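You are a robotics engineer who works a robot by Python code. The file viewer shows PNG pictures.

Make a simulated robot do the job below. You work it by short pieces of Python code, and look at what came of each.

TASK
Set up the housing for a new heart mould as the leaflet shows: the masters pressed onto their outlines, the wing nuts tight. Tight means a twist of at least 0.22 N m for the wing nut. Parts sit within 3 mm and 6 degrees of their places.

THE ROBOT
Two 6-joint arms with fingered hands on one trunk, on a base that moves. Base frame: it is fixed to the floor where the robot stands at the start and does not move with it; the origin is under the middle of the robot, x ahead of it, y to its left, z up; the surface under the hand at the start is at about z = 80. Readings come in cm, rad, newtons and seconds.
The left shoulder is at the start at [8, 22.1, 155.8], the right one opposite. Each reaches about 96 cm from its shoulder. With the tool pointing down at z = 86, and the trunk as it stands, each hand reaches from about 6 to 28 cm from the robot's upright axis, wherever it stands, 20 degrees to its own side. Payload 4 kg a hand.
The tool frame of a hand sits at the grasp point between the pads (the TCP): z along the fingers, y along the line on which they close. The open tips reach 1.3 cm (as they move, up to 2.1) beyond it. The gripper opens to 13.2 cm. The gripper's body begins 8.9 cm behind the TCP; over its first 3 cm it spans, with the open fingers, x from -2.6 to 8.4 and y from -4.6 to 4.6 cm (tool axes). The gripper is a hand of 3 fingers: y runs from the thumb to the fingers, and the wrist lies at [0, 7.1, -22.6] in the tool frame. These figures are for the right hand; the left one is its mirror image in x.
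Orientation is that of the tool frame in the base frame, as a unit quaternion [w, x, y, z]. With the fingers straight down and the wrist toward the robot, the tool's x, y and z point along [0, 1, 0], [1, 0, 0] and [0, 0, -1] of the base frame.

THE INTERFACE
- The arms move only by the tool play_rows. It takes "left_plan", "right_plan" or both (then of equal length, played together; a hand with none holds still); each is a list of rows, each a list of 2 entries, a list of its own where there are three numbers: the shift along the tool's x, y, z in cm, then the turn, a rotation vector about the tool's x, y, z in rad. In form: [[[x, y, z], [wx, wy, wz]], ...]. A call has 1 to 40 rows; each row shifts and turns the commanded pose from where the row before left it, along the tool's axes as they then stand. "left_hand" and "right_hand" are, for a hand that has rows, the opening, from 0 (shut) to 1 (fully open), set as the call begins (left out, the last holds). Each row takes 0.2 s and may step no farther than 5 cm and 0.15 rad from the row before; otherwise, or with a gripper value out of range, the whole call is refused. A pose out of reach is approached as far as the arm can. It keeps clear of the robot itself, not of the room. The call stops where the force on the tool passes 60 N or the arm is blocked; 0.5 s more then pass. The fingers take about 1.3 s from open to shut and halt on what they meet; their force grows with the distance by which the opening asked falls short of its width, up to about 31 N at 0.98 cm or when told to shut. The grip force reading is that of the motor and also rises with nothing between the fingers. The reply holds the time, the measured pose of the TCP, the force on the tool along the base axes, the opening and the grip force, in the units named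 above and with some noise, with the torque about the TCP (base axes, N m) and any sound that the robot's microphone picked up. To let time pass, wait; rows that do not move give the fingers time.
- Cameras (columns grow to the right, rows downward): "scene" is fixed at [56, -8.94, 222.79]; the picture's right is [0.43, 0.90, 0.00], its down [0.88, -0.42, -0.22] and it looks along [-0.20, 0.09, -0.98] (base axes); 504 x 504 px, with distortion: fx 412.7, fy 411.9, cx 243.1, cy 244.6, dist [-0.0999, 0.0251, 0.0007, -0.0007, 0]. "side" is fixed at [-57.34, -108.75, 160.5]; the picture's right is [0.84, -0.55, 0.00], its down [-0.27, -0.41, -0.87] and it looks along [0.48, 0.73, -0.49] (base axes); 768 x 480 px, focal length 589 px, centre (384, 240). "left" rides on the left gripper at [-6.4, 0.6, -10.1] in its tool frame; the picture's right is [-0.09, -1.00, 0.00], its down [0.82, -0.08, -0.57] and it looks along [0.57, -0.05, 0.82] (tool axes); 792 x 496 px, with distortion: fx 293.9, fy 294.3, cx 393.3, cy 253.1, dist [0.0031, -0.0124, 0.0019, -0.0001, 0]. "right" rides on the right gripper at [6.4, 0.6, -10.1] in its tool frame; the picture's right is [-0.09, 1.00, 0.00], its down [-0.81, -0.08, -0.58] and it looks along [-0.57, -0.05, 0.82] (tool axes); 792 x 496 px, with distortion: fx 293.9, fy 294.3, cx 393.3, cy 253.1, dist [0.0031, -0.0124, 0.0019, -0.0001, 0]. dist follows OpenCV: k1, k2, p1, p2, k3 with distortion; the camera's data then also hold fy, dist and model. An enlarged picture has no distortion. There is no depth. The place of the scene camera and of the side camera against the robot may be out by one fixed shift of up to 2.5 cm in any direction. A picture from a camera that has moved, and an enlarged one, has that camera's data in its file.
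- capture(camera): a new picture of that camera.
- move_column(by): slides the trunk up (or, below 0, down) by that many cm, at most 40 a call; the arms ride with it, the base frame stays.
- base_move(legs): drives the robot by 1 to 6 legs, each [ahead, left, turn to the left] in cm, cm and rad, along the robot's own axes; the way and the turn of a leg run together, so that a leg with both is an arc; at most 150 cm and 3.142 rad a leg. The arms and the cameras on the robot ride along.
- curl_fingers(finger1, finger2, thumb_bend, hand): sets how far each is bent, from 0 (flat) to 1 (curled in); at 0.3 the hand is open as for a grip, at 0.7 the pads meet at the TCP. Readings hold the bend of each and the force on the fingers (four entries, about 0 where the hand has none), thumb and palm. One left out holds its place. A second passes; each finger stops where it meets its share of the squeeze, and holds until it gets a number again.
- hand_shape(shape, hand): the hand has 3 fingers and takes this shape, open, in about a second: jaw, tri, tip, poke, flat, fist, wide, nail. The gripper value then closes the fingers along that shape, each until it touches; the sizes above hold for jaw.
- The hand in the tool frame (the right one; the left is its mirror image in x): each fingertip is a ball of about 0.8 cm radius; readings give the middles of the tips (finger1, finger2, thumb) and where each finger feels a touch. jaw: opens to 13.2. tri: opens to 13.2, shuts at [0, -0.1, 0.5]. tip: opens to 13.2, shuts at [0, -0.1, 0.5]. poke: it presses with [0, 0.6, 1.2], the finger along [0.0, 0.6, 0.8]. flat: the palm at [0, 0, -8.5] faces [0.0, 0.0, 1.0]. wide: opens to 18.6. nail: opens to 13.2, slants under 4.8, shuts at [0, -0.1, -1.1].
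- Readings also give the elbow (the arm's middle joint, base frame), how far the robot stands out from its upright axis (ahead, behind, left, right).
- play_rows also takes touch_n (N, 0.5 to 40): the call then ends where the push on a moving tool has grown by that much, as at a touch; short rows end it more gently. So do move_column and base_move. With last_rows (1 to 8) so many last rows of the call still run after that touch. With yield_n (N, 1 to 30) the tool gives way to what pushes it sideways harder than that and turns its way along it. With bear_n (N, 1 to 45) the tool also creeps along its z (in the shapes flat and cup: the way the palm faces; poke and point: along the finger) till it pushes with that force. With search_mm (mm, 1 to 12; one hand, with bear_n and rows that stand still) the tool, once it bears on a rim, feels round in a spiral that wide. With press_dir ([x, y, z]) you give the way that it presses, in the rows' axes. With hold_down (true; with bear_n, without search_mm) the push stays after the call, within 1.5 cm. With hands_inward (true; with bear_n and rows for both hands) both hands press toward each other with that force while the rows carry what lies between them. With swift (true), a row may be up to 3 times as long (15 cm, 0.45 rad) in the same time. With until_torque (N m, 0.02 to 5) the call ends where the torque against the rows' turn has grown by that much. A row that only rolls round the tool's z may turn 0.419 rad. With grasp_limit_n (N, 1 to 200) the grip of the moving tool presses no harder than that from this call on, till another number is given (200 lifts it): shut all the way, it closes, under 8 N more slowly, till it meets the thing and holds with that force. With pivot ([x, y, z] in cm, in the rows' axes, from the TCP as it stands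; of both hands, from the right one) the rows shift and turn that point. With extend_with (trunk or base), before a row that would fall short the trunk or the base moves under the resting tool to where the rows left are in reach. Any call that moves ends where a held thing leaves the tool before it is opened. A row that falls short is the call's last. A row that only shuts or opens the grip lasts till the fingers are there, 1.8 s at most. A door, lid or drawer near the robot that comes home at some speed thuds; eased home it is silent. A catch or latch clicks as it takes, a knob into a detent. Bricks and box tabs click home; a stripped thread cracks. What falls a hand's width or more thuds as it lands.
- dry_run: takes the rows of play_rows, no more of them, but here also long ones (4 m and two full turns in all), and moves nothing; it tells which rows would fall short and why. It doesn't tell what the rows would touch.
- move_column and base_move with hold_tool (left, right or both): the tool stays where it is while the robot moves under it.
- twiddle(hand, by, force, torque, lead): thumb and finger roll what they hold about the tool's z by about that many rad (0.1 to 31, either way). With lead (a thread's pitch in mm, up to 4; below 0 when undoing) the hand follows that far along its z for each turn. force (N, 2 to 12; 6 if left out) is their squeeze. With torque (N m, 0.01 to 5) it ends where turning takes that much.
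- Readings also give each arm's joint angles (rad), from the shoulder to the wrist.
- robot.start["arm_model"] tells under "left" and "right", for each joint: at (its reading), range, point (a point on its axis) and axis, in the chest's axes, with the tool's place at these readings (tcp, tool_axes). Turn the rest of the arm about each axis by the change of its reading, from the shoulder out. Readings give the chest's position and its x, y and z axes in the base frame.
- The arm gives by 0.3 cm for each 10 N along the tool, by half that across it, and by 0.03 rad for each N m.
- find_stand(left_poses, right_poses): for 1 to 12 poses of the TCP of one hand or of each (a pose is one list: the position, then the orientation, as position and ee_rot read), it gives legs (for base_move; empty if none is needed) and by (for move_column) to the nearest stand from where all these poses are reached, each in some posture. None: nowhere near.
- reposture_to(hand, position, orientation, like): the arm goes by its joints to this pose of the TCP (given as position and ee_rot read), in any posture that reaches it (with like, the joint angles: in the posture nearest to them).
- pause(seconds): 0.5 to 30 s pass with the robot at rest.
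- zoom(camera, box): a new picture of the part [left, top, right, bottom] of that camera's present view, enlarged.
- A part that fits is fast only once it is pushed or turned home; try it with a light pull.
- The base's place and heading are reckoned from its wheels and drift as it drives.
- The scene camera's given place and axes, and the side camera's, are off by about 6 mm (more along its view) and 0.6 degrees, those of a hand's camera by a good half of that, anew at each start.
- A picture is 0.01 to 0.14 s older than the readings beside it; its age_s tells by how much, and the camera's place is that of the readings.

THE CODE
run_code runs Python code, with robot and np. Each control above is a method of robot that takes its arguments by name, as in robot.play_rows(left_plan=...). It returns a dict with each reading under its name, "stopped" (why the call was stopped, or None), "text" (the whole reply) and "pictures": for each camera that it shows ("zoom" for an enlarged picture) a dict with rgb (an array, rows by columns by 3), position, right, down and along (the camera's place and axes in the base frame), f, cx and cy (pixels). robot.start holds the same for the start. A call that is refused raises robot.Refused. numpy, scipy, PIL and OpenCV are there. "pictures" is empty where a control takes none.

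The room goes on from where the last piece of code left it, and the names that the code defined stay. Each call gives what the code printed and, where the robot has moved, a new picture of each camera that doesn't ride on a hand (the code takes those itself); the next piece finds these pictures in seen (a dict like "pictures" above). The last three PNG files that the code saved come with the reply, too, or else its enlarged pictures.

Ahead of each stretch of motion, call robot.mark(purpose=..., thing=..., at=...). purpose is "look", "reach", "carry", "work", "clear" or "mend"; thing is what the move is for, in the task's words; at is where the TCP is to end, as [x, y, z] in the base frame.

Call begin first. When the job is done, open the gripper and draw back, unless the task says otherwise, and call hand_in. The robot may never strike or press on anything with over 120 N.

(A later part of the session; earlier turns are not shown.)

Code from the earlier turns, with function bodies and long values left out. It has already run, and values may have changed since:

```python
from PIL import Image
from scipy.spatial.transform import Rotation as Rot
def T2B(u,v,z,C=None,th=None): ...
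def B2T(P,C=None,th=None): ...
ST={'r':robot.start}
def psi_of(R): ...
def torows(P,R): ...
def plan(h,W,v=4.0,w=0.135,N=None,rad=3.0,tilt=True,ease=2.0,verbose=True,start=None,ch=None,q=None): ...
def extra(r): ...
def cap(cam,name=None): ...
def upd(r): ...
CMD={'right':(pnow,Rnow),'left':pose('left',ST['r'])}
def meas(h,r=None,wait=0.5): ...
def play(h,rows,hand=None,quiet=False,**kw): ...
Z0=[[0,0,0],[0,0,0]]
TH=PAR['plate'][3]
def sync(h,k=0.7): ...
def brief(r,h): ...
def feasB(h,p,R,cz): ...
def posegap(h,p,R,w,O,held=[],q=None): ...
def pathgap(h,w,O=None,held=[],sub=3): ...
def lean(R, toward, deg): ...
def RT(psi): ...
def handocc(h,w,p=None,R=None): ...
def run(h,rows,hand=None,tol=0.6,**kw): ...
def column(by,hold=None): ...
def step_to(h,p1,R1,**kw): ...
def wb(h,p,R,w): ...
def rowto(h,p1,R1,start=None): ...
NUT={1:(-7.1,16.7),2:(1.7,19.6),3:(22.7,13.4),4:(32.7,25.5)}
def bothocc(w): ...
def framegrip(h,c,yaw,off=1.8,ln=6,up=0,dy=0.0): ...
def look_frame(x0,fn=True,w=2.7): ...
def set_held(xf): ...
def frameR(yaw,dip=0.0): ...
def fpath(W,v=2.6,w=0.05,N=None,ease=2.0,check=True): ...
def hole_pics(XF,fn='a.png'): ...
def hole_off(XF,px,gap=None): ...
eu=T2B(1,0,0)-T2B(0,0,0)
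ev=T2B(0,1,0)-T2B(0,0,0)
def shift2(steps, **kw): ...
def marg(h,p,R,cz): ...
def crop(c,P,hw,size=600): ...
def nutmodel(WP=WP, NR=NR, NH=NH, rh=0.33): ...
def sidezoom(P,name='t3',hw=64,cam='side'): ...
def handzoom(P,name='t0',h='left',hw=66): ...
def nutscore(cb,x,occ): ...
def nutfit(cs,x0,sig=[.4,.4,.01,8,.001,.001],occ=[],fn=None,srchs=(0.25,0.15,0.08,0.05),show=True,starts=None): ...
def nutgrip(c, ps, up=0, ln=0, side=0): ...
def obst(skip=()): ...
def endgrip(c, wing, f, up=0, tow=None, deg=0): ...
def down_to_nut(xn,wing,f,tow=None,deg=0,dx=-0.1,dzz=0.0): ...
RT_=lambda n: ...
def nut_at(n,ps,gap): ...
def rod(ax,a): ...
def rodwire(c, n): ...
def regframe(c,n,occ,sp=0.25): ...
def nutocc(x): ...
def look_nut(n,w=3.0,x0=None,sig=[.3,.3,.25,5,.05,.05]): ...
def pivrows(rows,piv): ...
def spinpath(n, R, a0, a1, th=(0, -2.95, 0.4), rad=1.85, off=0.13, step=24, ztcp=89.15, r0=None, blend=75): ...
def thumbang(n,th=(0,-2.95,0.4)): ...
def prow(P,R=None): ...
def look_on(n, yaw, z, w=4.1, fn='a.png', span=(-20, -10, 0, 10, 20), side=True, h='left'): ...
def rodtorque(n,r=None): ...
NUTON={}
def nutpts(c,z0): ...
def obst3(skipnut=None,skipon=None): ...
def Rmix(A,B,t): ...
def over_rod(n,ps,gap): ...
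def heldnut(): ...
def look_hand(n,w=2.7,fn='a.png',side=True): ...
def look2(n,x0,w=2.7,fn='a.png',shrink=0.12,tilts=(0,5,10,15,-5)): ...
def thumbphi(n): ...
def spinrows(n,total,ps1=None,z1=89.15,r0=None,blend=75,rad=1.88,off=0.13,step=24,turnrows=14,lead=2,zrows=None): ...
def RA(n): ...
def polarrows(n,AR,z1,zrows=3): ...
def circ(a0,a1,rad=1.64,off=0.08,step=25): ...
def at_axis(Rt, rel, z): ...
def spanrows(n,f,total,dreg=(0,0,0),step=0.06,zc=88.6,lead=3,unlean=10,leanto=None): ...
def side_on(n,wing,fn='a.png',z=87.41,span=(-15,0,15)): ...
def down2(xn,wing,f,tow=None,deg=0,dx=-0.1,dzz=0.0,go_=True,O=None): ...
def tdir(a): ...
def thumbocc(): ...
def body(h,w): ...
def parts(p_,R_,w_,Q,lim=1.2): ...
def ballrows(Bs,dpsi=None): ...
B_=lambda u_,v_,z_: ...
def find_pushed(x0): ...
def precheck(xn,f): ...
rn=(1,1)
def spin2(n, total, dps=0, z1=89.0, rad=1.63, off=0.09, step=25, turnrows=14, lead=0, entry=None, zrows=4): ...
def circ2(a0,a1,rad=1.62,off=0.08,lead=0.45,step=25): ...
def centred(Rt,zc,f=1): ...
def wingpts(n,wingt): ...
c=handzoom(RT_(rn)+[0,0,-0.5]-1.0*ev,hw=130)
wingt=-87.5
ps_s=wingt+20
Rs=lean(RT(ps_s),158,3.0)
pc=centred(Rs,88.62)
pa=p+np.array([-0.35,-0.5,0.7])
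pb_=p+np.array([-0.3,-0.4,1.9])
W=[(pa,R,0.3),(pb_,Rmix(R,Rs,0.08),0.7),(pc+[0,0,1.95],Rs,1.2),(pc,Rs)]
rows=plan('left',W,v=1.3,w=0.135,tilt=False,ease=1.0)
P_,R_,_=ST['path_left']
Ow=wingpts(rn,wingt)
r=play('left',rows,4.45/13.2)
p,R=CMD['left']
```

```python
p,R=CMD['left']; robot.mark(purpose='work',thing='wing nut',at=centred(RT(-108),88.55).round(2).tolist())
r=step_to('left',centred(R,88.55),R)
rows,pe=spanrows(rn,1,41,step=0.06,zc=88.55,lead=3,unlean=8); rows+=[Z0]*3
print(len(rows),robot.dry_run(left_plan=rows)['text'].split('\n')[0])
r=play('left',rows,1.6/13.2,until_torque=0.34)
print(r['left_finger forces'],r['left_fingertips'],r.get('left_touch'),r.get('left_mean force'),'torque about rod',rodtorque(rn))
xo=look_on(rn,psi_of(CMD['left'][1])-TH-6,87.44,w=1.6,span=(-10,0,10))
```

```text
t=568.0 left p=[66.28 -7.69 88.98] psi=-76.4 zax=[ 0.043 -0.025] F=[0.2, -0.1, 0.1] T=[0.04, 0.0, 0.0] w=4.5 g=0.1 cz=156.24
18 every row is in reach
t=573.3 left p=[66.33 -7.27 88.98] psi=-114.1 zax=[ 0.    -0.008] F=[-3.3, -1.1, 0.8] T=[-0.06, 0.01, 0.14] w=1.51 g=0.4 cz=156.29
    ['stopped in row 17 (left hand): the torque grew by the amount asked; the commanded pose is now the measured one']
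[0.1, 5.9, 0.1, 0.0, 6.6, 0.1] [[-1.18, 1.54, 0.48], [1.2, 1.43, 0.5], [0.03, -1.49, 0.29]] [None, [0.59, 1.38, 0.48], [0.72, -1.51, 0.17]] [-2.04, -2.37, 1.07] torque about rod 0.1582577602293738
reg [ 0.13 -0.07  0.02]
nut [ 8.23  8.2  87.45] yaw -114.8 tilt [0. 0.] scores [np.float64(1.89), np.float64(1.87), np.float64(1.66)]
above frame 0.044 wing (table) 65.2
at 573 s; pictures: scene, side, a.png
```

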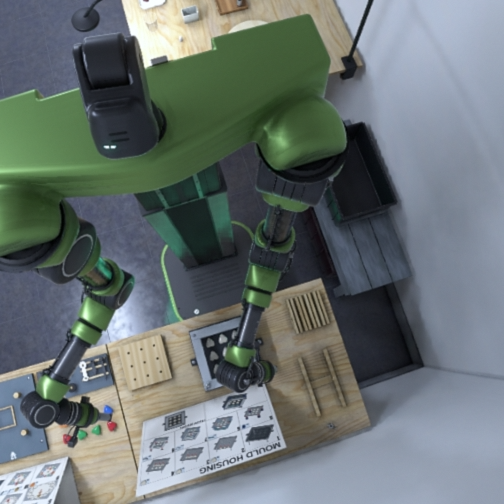

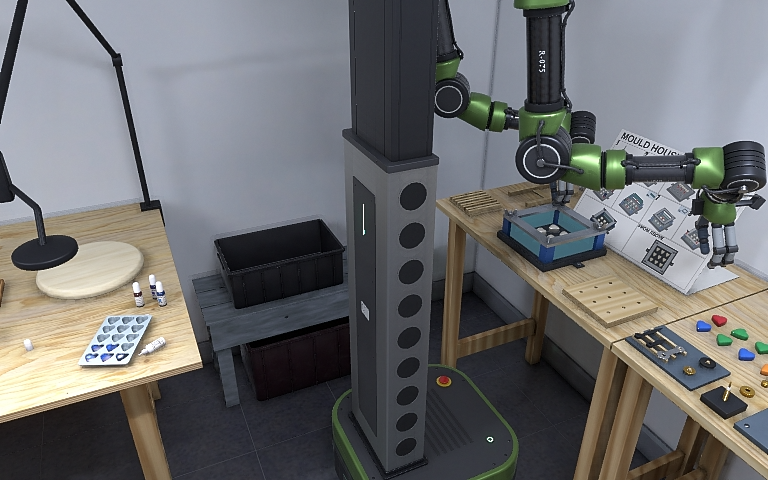

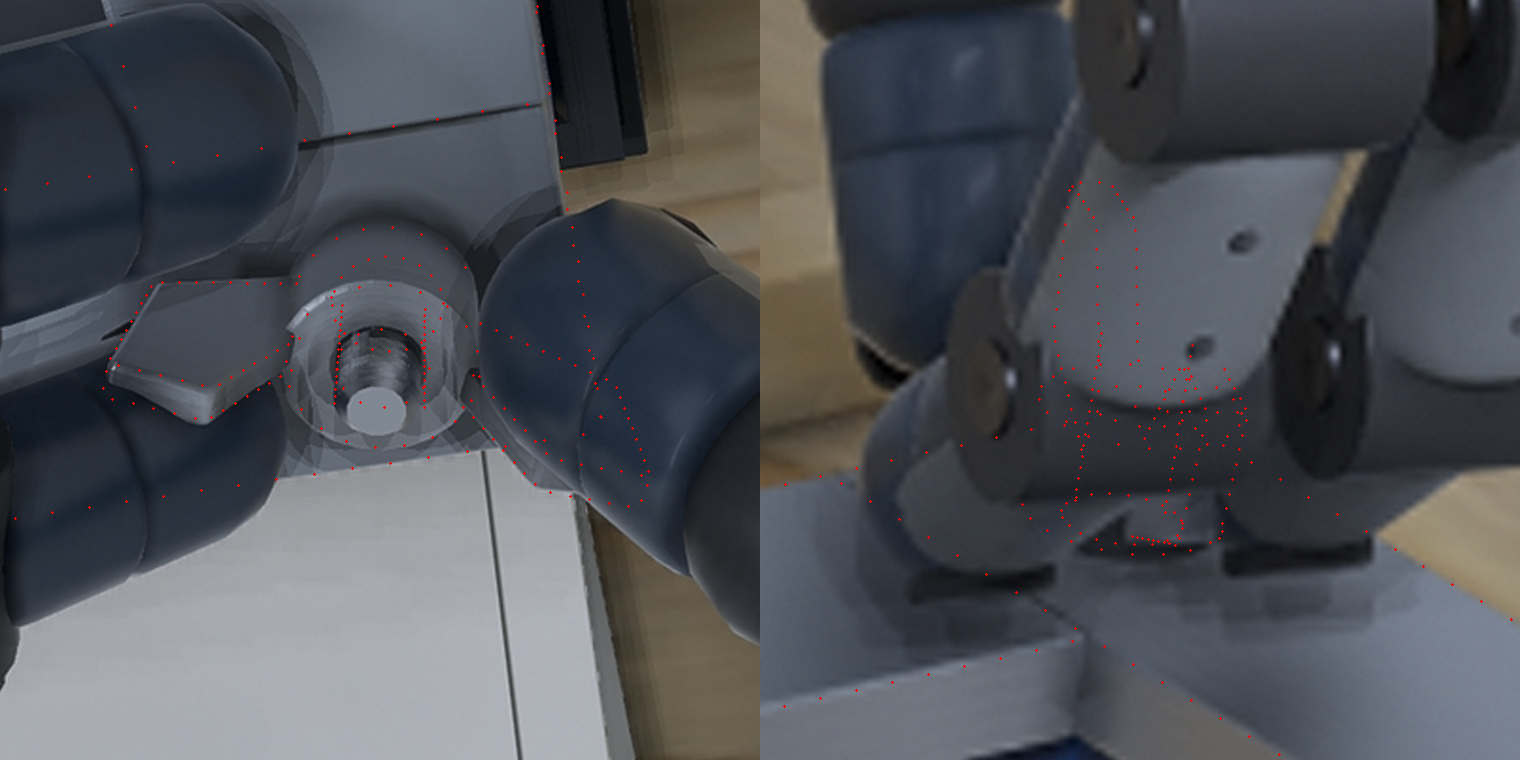

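```python
rows=pivrows([[[0,0,0],[0,0,0.045]]]*2+[[[0,0,0],[0,0,0.03]]],[0.55,-0.03,0])+[Z0]*3
r=play('left',rows)
print(r['left_finger forces'],r['left_fingertips'],r.get('left_touch'),r.get('left_mean force'),'torque about rod',rodtorque(rn))
xo=look_on(rn,-117,87.44,w=1.6,span=(-6,0,6))
```

```text
t=574.5 left p=[66.35 -7.23 88.99] psi=-120.6 zax=[-0.004 -0.007] F=[-0.8, -1.3, 0.8] T=[0.0, 0.0, 0.37] w=1.51 g=0.7 cz=156.29
[0.1, 12.4, 0.0, 0.0, 12.8, 0.1] [[-1.18, 1.54, 0.48], [1.2, 1.43, 0.5], [0.03, -1.49, 0.29]] [None, [0.56, 1.46, 0.38], [0.59, -1.58, 0.21]] [-0.82, -0.88, 1.09] torque about rod 0.3803648721576624
reg [ 0.07 -0.09  0.11]
nut [ 8.24  8.19 87.42] yaw -119.5 tilt [0. 0.] scores [np.float64(1.77), np.float64(1.69), np.float64(1.67)]
above frame 0.011 wing (table) 60.5
at 575 s; pictures: scene, side, a.png
```

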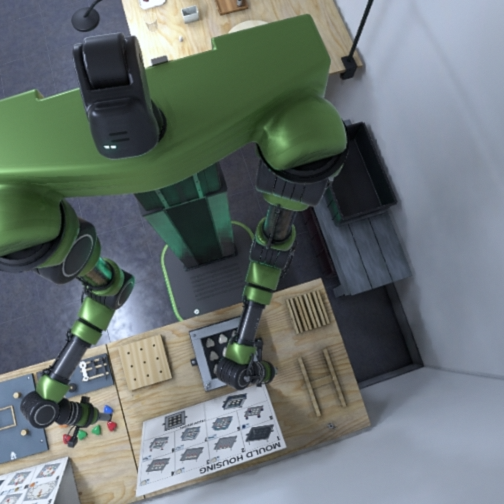

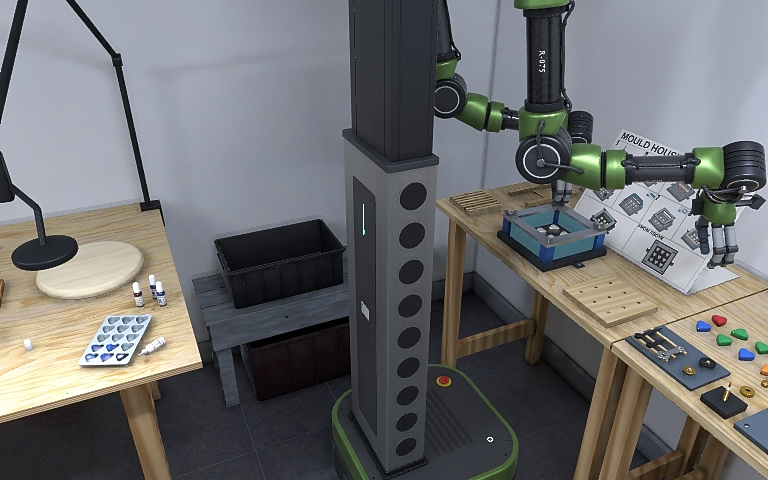

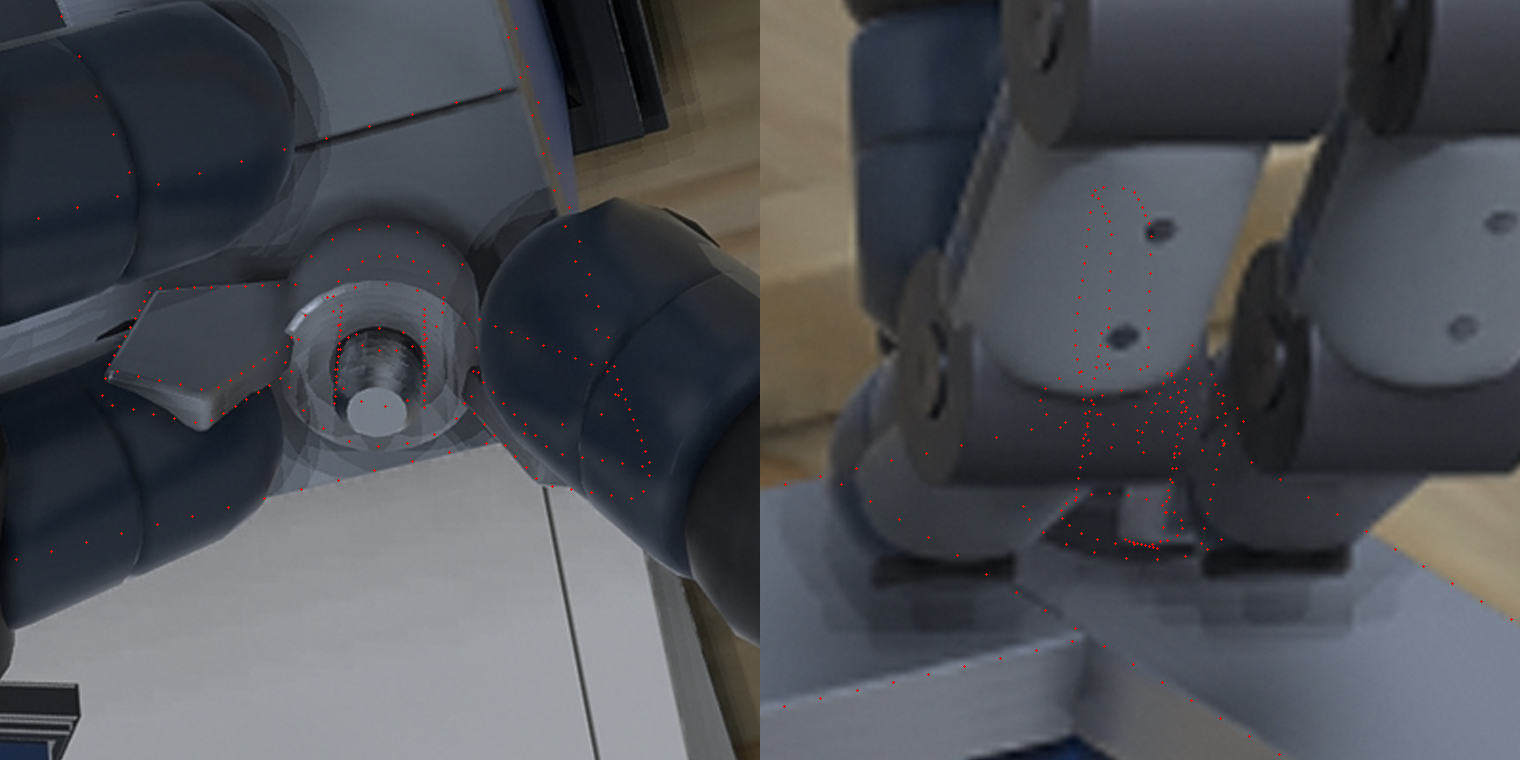

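```python
NUTON[rn]=dict(wing=60.5)
c4=T2B(*NUT[4],80.0); O=obst3(skipnut=4,skipon=rn); O.pop('nuts',None)
print(np.array([B2T(q) for q in O['wall']]).min(0),np.array([B2T(q) for q in O['wall']]).max(0))
for wing,f in((232,1),(232,-1)):
    for deg in(0,3,5):
        pg,Rg=endgrip(c4,wing,f,tow=wing-90,deg=deg)
        print(wing,f,deg,[feasB('left',pg+[0,0,u_],Rg,cz) for cz,u_ in((149,0),(147,0),(147,2.1),(145,0),(145,2.1))],{k:round(float(v),2) for k,v in posegap('left',pg,Rg,4.1,O).items() if v<3},parts(pg,Rg,4.1,O['wall'],2),parts(pg,Rg,4.1,O['rest']))
cs=sidezoom(T2B(34,26,80),hw=40,cam='scene'); Image.fromarray(cs['rgb']).resize((900,900),Image.LANCZOS).save('b.png')
c=cap('right'); Image.fromarray(c['rgb']).save('a.png')
```

```text
[ 38.8 -10.   80. ] [ 38.8  59.  124. ]
232 1 0 ['rel-140:0.36/j2/e0.40', 'rel-140:0.59/j2/e0.63', 'rel-140:0.74/j2/e0.77', 'rel-140:0.73/j2/e0.76', 'rel-140:0.78/j5/e0.88'] {'wall': 0.58, 'rest': 0.32} {'th0': 1.88, 'th1': 0.58, 'th2': 0.58, 'palm': 1.69} {'f+0': 0.55, 'f+1': 0.34, 'f-0': 0.47, 'f-1': 0.32}
232 1 3 ['rel-141:0.50/j2/e0.54', 'rel-141:0.67/j2/e0.71', 'rel-141:0.80/j2/e0.84', 'rel-141:0.80/j2/e0.83', 'rel-141:0.77/j5/e0.93'] {'wall': 0.77, 'rest': 0.23} {'th0': 1.96, 'th1': 0.77, 'th2': 0.77} {'f+0': 0.5, 'f+1': 0.29, 'f-0': 0.4, 'f-1': 0.23}
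232 1 5 ['rel-141:0.57/j2/e0.60', 'rel-141:0.72/j2/e0.75', 'rel-141:0.82/j5/e0.87', 'rel-141:0.82/j5/e0.87', 'rel-141:0.77/j5/e0.97'] {'wall': 0.91, 'rest': 0.18} {'th1': 0.91, 'th2': 0.91} {'f+0': 0.47, 'f+1': 0.25, 'f-0': 0.36, 'f-1': 0.18}
232 -1 0 ['rel-109:far', 'rel-109:far', 'rel-109:far', 'rel-109:far', 'rel-109:0.47/j2/e0.50'] {'wall': 0.37, 'rest': 1.05} {'th1': 1.72, 'th2': 1.72, 'palm': 1.24, 'bump': 0.37, 'arm': 1.48, 'wrist': 0.94} {'f-0': 1.17, 'f-1': 1.05}
232 -1 3 ['rel-110:far', 'rel-110:far', 'rel-110:0.42/j2/e0.46', 'rel-110:0.41/j2/e0.44', 'rel-110:0.61/j2/e0.64'] {'wall': 0.82, 'rest': 1.01} {'th1': 1.91, 'th2': 1.91, 'palm': 1.76, 'bump': 0.82, 'wrist': 1.89} {'f-0': 1.14, 'f-1': 1.01}
232 -1 5 ['rel-110:far', 'rel-110:0.15/j2/e0.18', 'rel-110:0.53/j2/e0.56', 'rel-110:0.52/j2/e0.55', 'rel-110:0.68/j2/e0.71'] {'wall': 1.14, 'rest': 0.98} {'bump': 1.14} {'f-0': 1.12, 'f-1': 0.98}
at 575 s; pictures: b.png, a.png
```

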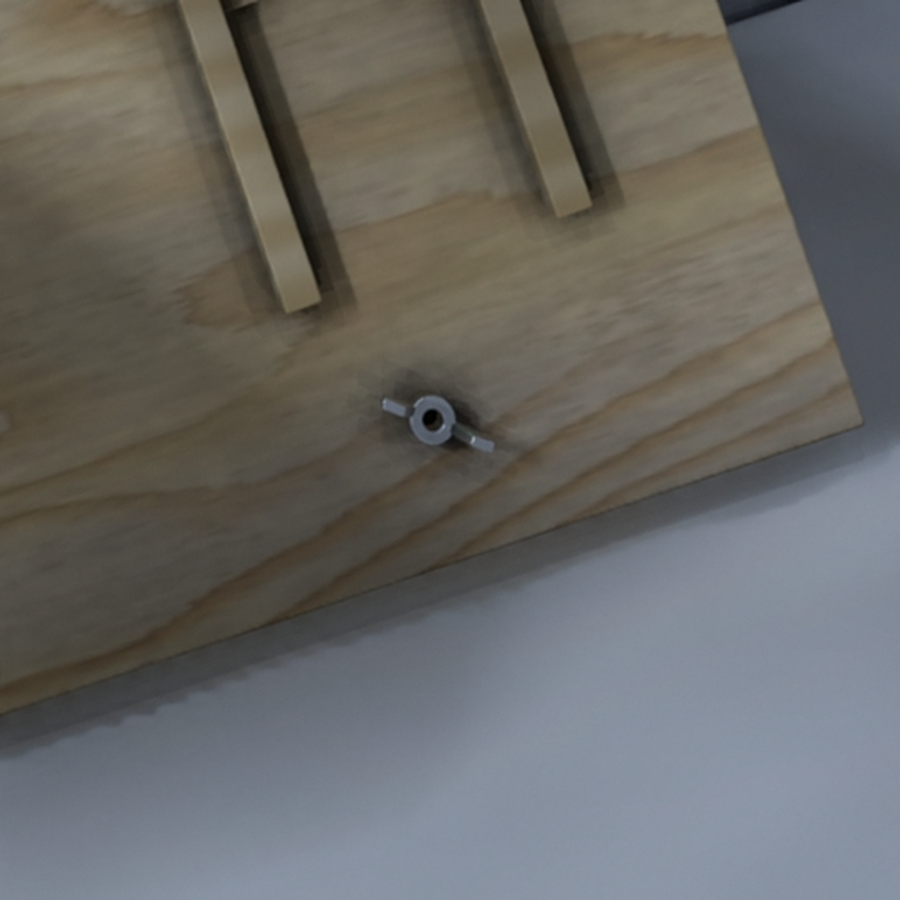

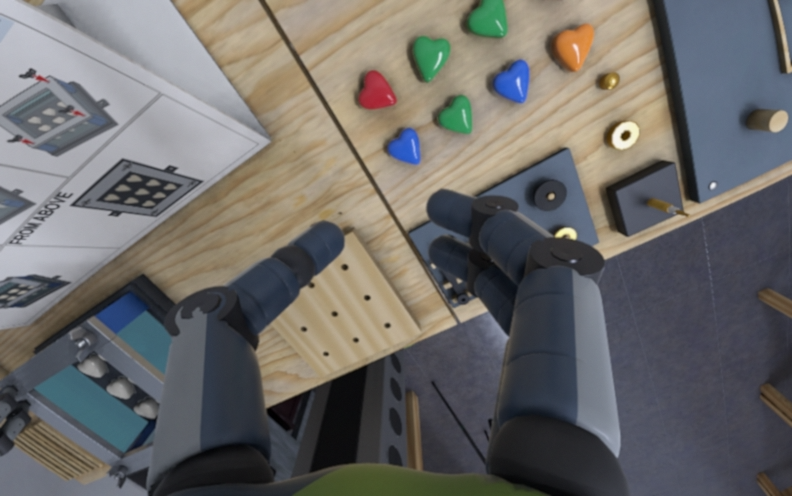

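```python
wing4=232; DZ=8.8
ph,Rh=endgrip(c4,wing4-0.6,1,up=2.1)
p,R=CMD['left']; Ra=R@Rot.from_rotvec([0,0,-0.08]).as_matrix()
phh=ph+[0,0,DZ]-0.3*eu
rows=plan('left',[(p+[0,0,3.8],Ra,1.6),(T2B(17,22,92.8),Rmix(Ra,Rh,0.75),7.0),(phh,Rh)],v=3.8,w=0.13)
print(pathgap('left',4.1,O),len(rows))
print(robot.dry_run(left_plan=rows)['text'])
print([{k:round(float(v),2) for k,v in posegap('left',phh-[0,0,d_],Rh,4.1,O).items() if v<3} for d_ in(0,4,8.8)])
```

```text
left rows 12 tilt 0.0 margins [1.27 1.21 0.74 2.17 0.29 0.82] ikerr 0.0 maxdq 0.16
{'rods': (1.55, 0.7), 'wall': (0.85, 12.0), 'frame': (0.3, 0.0), 'post2': (1.5, 0.0), 'walls': (1.13, 0.0)} 12
every row is in reach
left fingertips at the last pose, as now bent (base frame): [[91.9, 6.9, 92.0], [93.1, 4.8, 92.0], [95.1, 7.2, 92.2]]
[{'wall': 0.85}, {'wall': 0.85}, {'wall': 0.84, 'rest': 1.81}]
at 575 s; pictures: scene, side
```

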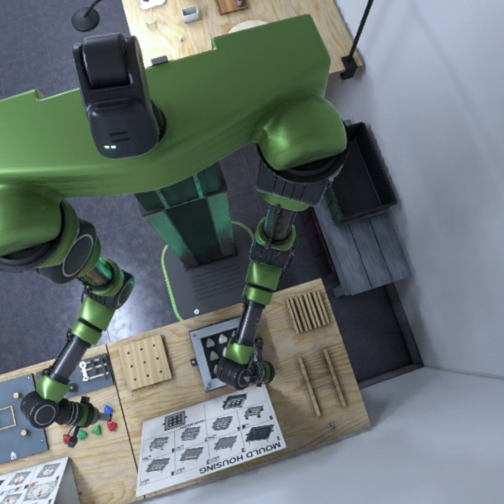

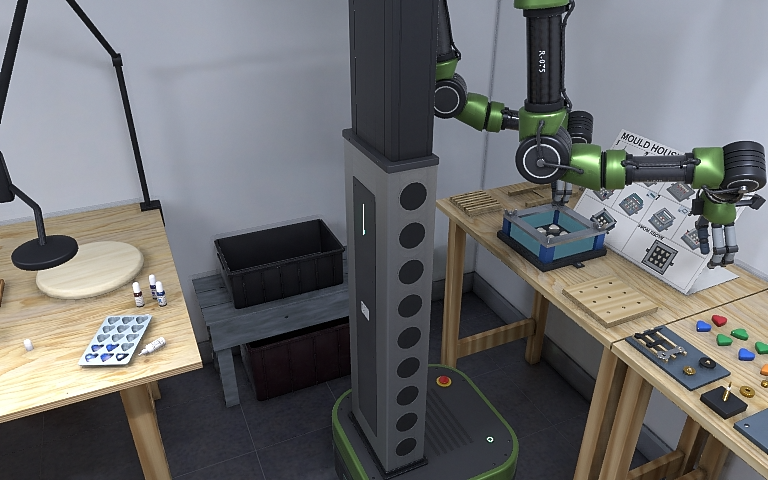

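```python
phh=ph+[0,0,DZ]-0.5*eu
rows=plan('left',[(p+[0,0,3.8],Ra,1.6),(T2B(17,22,92.8),Rmix(Ra,Rh,0.75),7.0),(phh,Rh)],v=3.5,w=0.13,ease=2.5)
robot.mark(purpose='reach',thing='wing nut',at=(ph-[0,0,2.1]).round(2).tolist())
r=run('left',[Z0]+rows,4.1/13.2); sync('left')
c=handzoom(c4+[0,0,0.8],hw=50); xn=nutfit([c],np.r_[c4,52+TH,0,0],occ=handocc('left',4.1),fn='a.png',starts=[[a,b,0,0,0,0] for a in(-.4,0,.4) for b in(-.4,0,.4)])
cs=sidezoom(T2B(35,27,88),hw=40,cam='scene'); Image.fromarray(cs['rgb']).resize((900,900),Image.LANCZOS).save('b.png')
Image.fromarray(cap('left')['rgb']).resize((1584,992),Image.LANCZOS).save('c.png')
```

```text
left rows 13 tilt 0.0 margins [1.27 1.21 0.75 2.17 0.31 0.82] ikerr 0.01 maxdq 0.16
t=579.2 left p=[93.67  6.43 92.56] psi=-152.1 zax=[-0.002  0.001] F=[0.2, 0.5, -0.4] T=[0.05, 0.01, -0.01] w=4.16 g=0.1 cz=156.3
nut [33.11 26.01 80.  ] yaw 52.3 tilt [0. 0.] scores [np.float64(2.11), np.float64(2.07), np.float64(1.28), np.float64(1.27)]
at 579 s; pictures: scene, side, a.png, b.png, c.png
```

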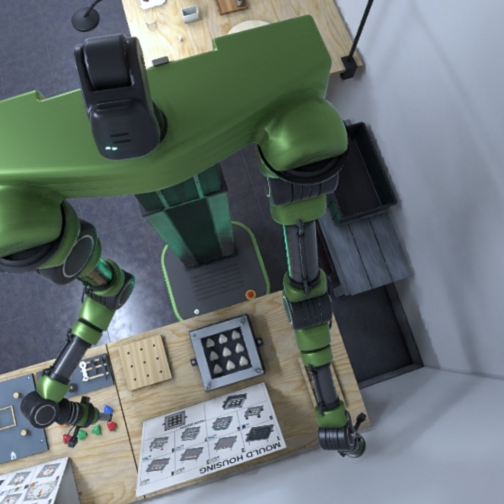

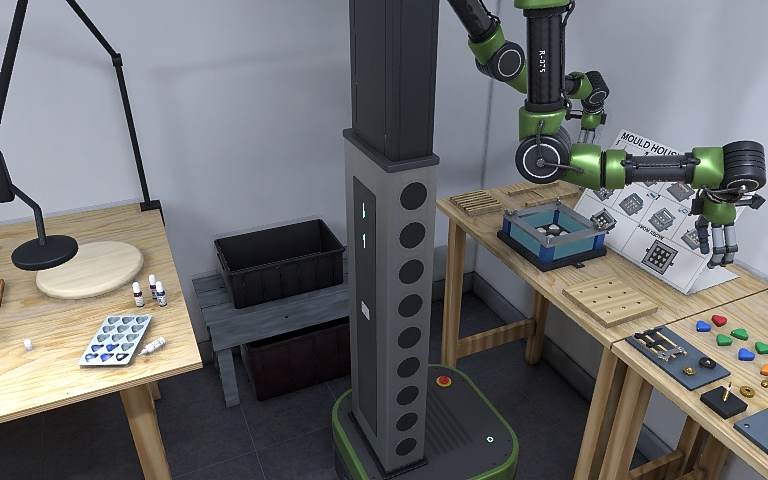

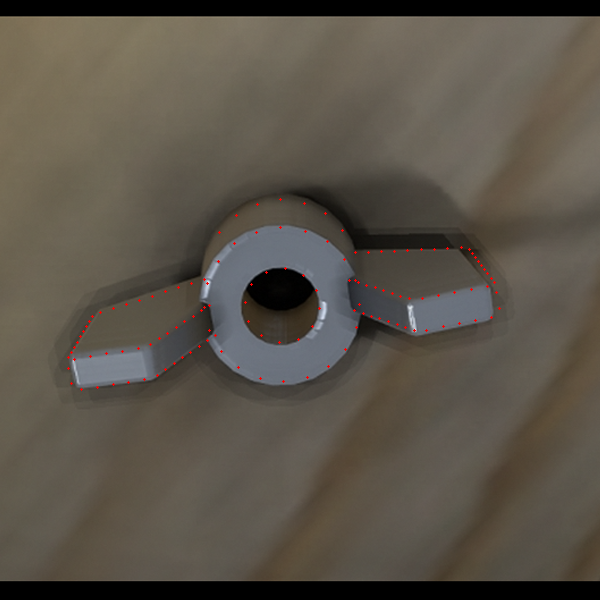

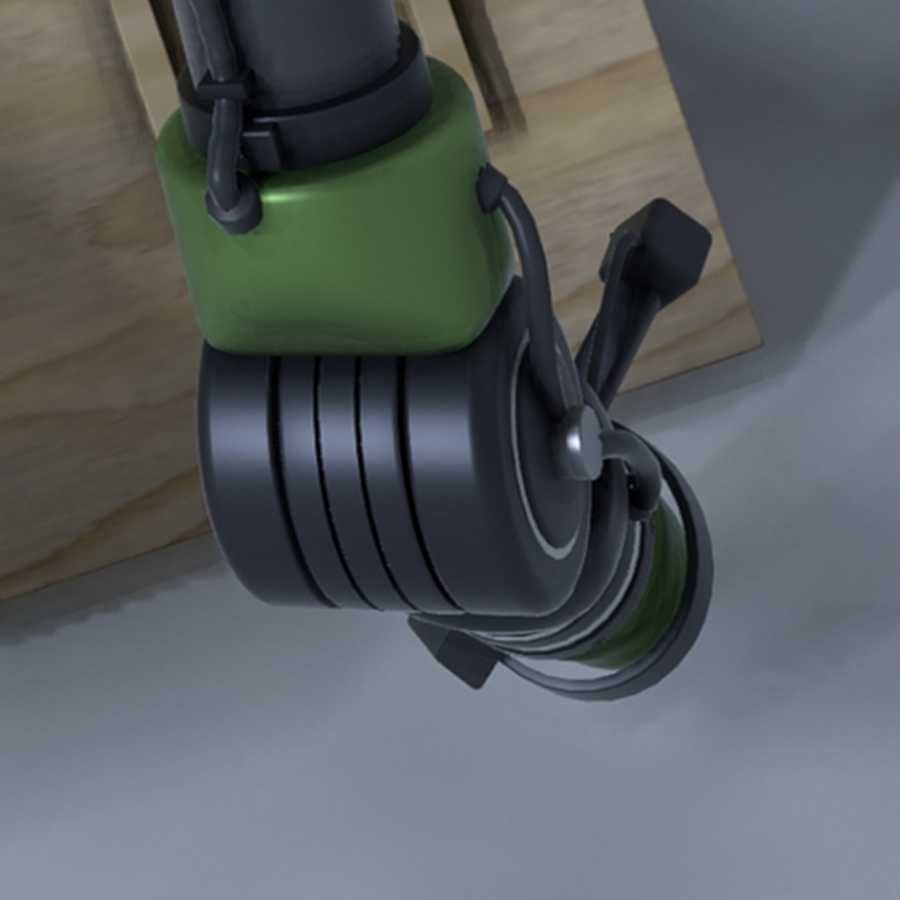

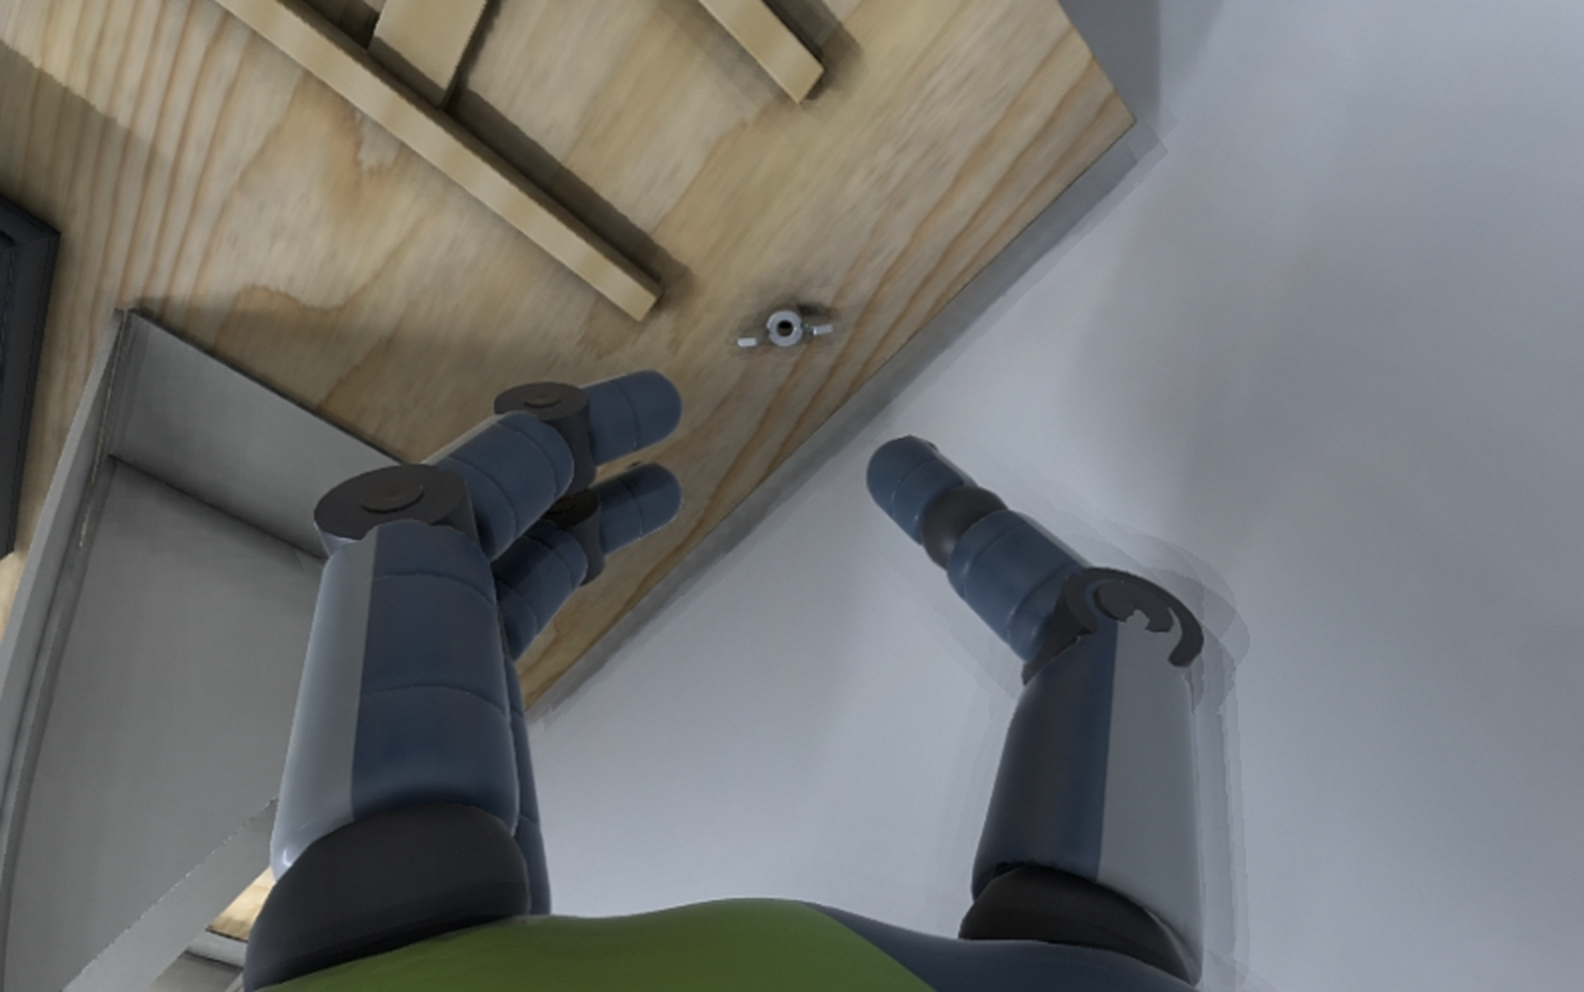

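```python
r=column(-8.8); p,R=CMD['left']; print(p,r['left_joint angles'])
c=handzoom(xn[:3]+[0,0,0.8],hw=72); xn=nutfit([c],xn,occ=handocc('left',4.1),fn='a.png')
O=obst3(skipnut=4); O.pop('nuts',None)
down2(xn,(xn[3]-TH)%180+180-1.2,1,dx=-0.03,go_=False,O=O); P_,R_,_=ST['path_left']; print(robot.dry_run(left_plan=torows(P_,R_))['text'])
```

```text
t=580.8 left p=[93.57  6.37 83.71] psi=-152.1 zax=[ 0. -0.] F=[-1.1, -0.6, 0.2] T=[-0.01, 0.0, 0.02] w=4.16 g=0.0 cz=147.56
t=580.8 right p=[ 57.06 -56.01  89.08] psi=-124.0 zax=[ 0.133 -0.103] F=[-0.1, -0.9, 0.9] T=[0.02, -0.05, -0.01] w=3.68 g=0.0 cz=147.56
[93.561  6.456 83.757] [-0.052, 0.536, 0.0, 0.831, -0.559, -0.869, -2.203]
nut [33.14 25.96 80.  ] yaw 52.4 tilt [0. 0.] scores [np.float64(2.14), np.float64(2.14), np.float64(2.13), np.float64(2.13)]
move [ 0.28  0.08 -2.14]
{'wall': (0.62, 6.3), 'rest': (0.28, 7.0)}
every row is in reach
left fingertips at the last pose, as now bent (base frame): [[90.7, 6.2, 81.2], [91.9, 4.1, 81.2], [96.5, 8.0, 81.3]]
at 581 s; pictures: scene, side, a.png
```

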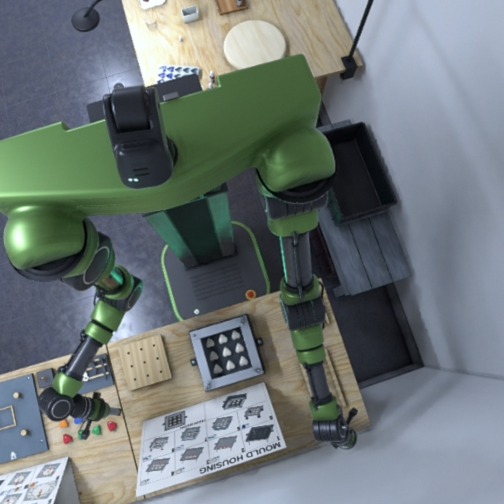

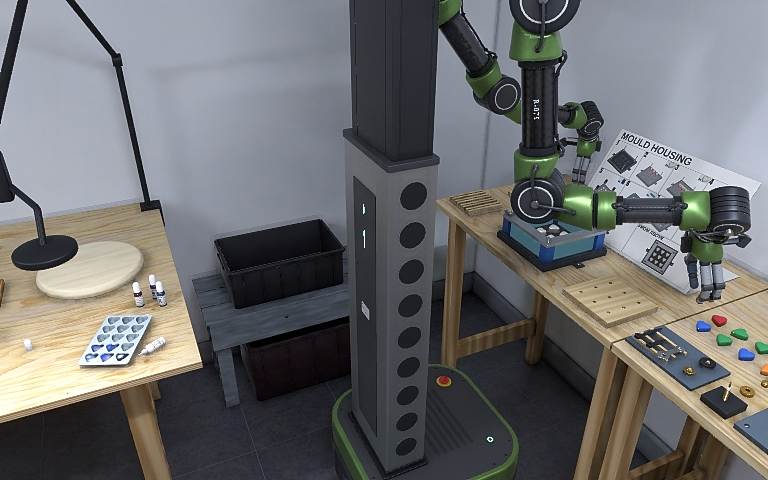

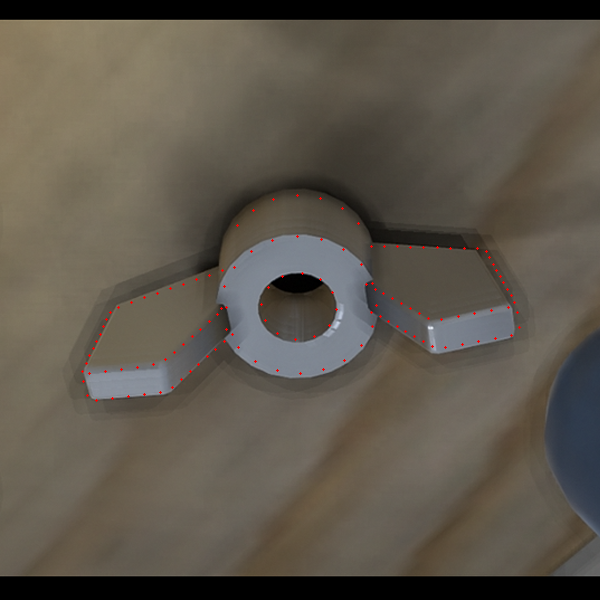

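```python
r=down2(xn,(xn[3]-TH)%180+180-1.0,1,dx=-0.03,dzz=0.02); sync('left')
xn2,t_,tf_=precheck(xn,1)
```

```text
move [ 0.28  0.08 -2.12]
t=582.6 left p=[93.89  6.45 81.68] psi=-151.7 zax=[ 0. -0.] F=[-0.6, 0.3, -0.2] T=[-0.04, 0.02, -0.01] w=4.16 g=0.1 cz=147.58
[0.1, 0.0, 0.0, 0.1, 0.0, 0.1] [[-1.22, 2.89, 0.48], [1.27, 2.84, 0.52], [0.0, -3.08, 0.37]] None
nut [33.2  25.97 80.  ] yaw 52.3 tilt [0. 0.] scores [np.float64(2.25), np.float64(2.24), np.float64(2.23), np.float64(2.23)]
grip point in tool [ 0.594 -0.113  0.438] free depth [ 0.682 -0.103  0.578] offset across -0.02 wing-psi 15.1
at 583 s; pictures: scene, side, a.png
```

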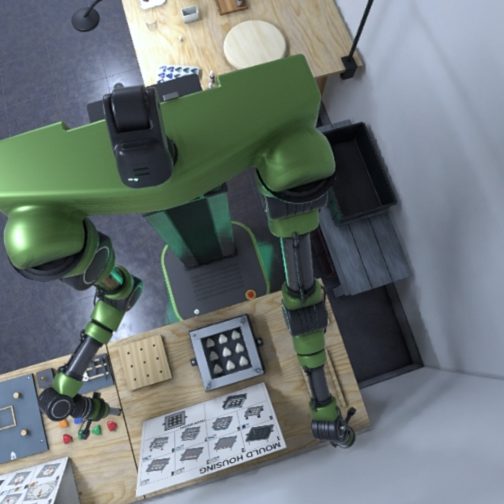

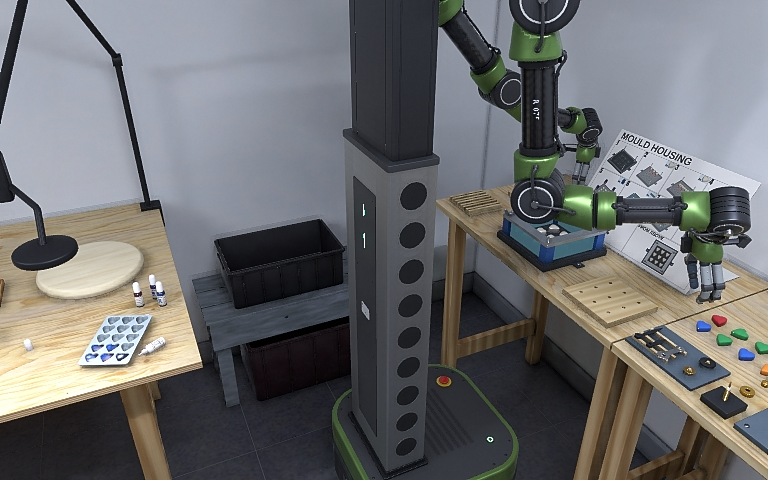

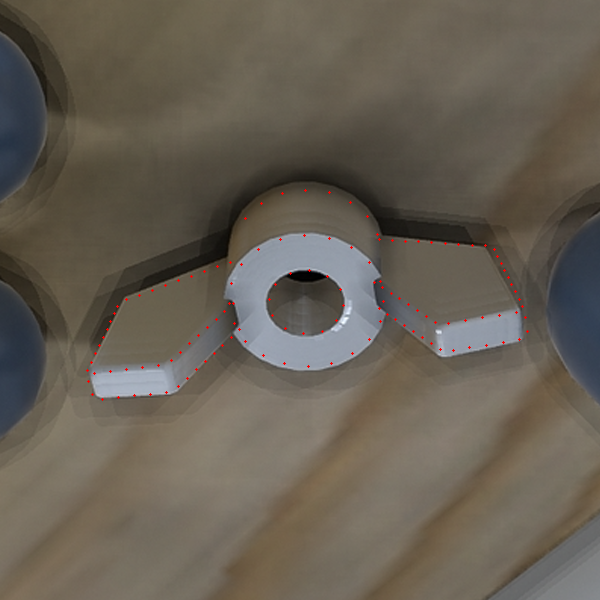

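```python
r=play('left',[Z0]*3,2.25/13.2,grasp_limit_n=10)
print(r['left_finger forces'],r['left_fingertips'],r.get('left_touch'))
c=handzoom(xn[:3]+[0,0,0.8],hw=110); x0=xn2.copy(); x0[:3]+=CMD['left'][1]@[0.09,0.35,0]; xn3=nutfit([c],x0,sig=[.3,.3,.03,8,.03,.03],occ=handocc('left',2.6),fn='a.png')
p,R=CMD['left']; print('nut in tool',(R.T@(xn3[:3]-p)).round(2),'wing-psi',(xn3[3]-psi_of(R))%180, p)
```

```text
t=584.5 left p=[93.9   6.44 81.66] psi=-151.6 zax=[ 0. -0.] F=[0.3, 0.6, 0.7] T=[-0.04, 0.0, 0.0] w=2.78 g=4.8 cz=147.58
[0.0, 3.1, 0.0, 0.0, 3.2, 0.1] [[-1.11, 1.92, 0.47], [1.16, 2.34, 0.49], [-0.01, -2.25, 0.39]] [None, [0.96, 1.79, 0.46], [0.01, -1.55, 0.28]]
nut [32.96 25.83 80.  ] yaw 54.9 tilt [0.4 1.7] scores [np.float64(2.26), np.float64(2.25), np.float64(2.24), np.float64(2.24)]
nut in tool [0.56 0.16 1.63] wing-psi 17.728730035933665 [93.839  6.478 81.637]
at 584 s; pictures: scene, side, a.png
```

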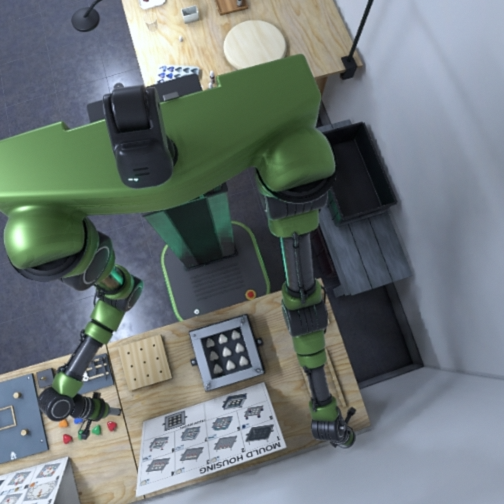

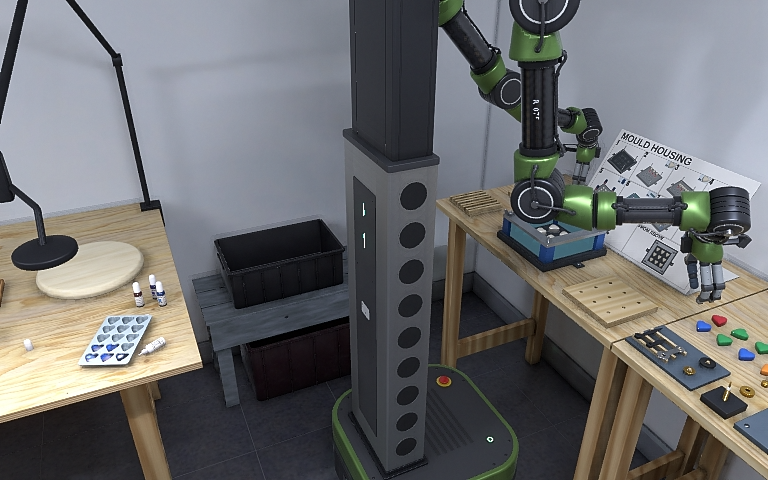

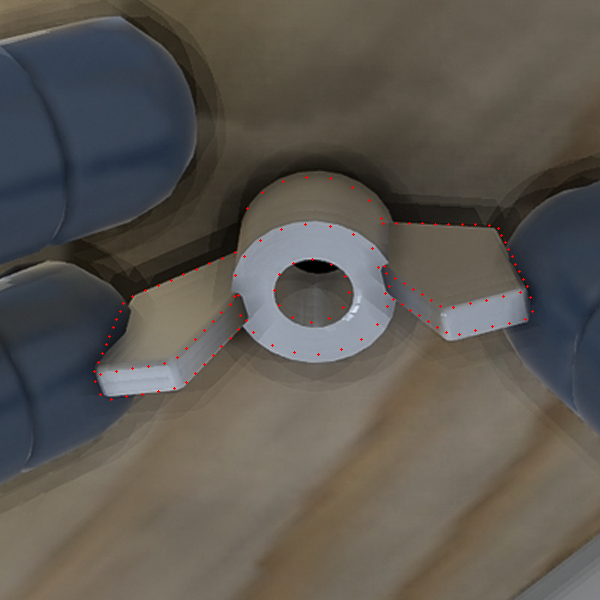

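```python
p,R=CMD['left']; robot.mark(purpose='mend',thing='wing nut',at=p.round(2).tolist())
r=play('left',[Z0],3.7/13.2); print(r['left_finger forces'],r['left_fingertips'])
def precheck(xn,f,w=4.1):
    c=handzoom(xn[:3]+[0,0,0.8],hw=110); x=nutfit([c],xn,occ=handocc('left',w),fn='a.png'); p,R=CMD['left']
    t=R.T@(x[:3]+[0,0,1.2]-p); xf=nutfit([c],x,sig=[.4,.4,.5,8,.001,.001],occ=handocc('left',w),show=False); tf=R.T@(xf[:3]+[0,0,1.2]-p)
    o1=t[0]-(0.645+0.275*t[1]); o2=tf[0]-(0.764+0.275*(tf[1]-0.014)); an=(x[3]-psi_of(R)+90)%180-90
    print('grip point in tool',t.round(3),'free depth',tf.round(3),'offset across',round(o1,3),round(o2,3),'wing-psi',round(an,1))
    return x,t,(o1+o2)/2,an
x0=xn3.copy(); x0[4:]=0; x0[2]=80
xn2,t_,off_,an_=precheck(x0,1,3.7)
```

```text
t=585.5 left p=[93.91  6.44 81.67] psi=-151.6 zax=[ 0. -0.] F=[-1.2, -0.4, -0.3] T=[0.01, 0.01, 0.0] w=3.65 g=0.0 cz=147.58
[0.0, 0.1, 0.0, 0.0, 0.1, 0.0] [[-1.22, 2.53, 0.48], [1.23, 2.67, 0.63], [0.01, -2.66, 0.43]]
nut [32.99 25.81 80.  ] yaw 54.7 tilt [0. 0.] scores [np.float64(2.31), np.float64(2.31), np.float64(2.31), np.float64(2.31)]
grip point in tool [0.593 0.153 0.438] free depth [0.626 0.148 0.494] offset across -0.094 -0.175 wing-psi 17.6
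at 586 s; pictures: scene, side, a.png
```

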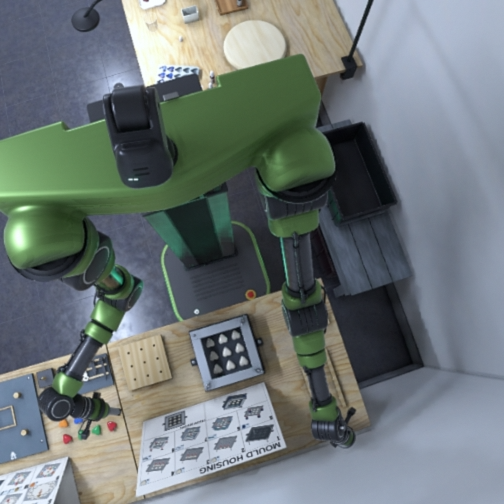

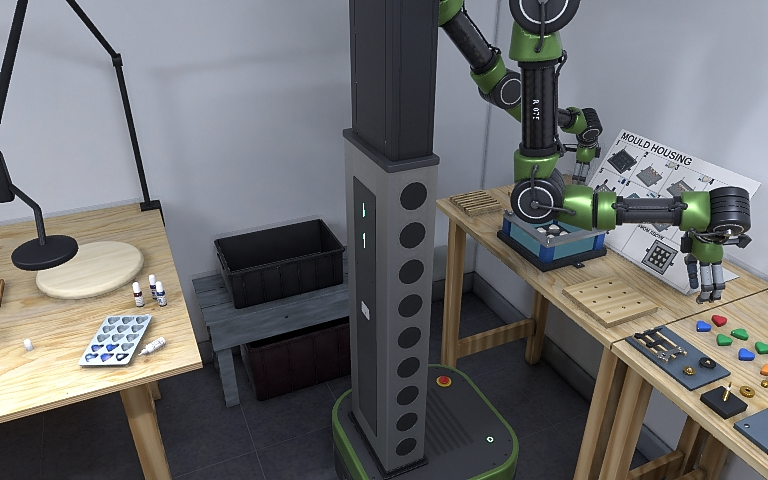

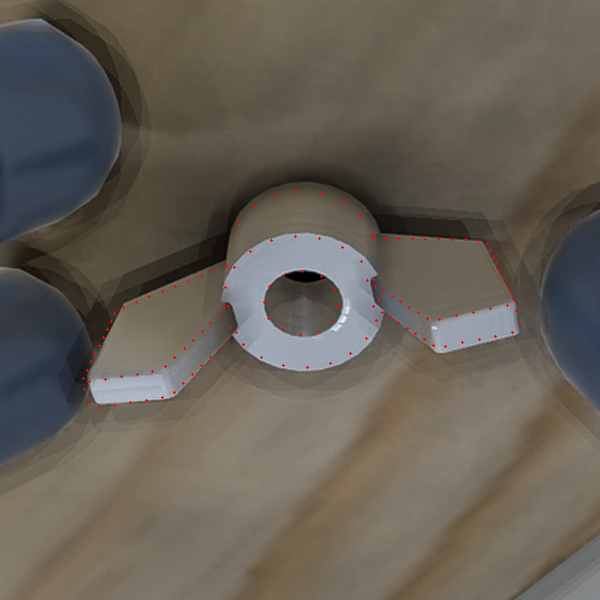

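```python
p,R=CMD['left']; tn=np.array([0.5,0.153,0.0]); Rn=Rot.from_euler('z',3.0,degrees=True).as_matrix()@R
pn=p+R@tn-Rn@(tn+[0.12,-0.08,0])+[0,0,0.07]
r=step_to('left',pn,Rn)
xn2,t_,off_,an_=precheck(xn2,1,3.7)
```

```text
t=586.2 left p=[93.62  6.53 81.68] psi=-148.9 zax=[ 0.001 -0.003] F=[-0.5, 0.0, 0.8] T=[-0.02, 0.02, 0.02] w=3.68 g=0.1 cz=147.58
nut [32.97 25.82 80.  ] yaw 55.0 tilt [0. 0.] scores [np.float64(2.28), np.float64(2.28), np.float64(2.28), np.float64(2.28)]
grip point in tool [0.697 0.091 0.508] free depth [0.719 0.087 0.546] offset across 0.027 -0.065 wing-psi 14.8
at 586 s; pictures: scene, side, a.png
```

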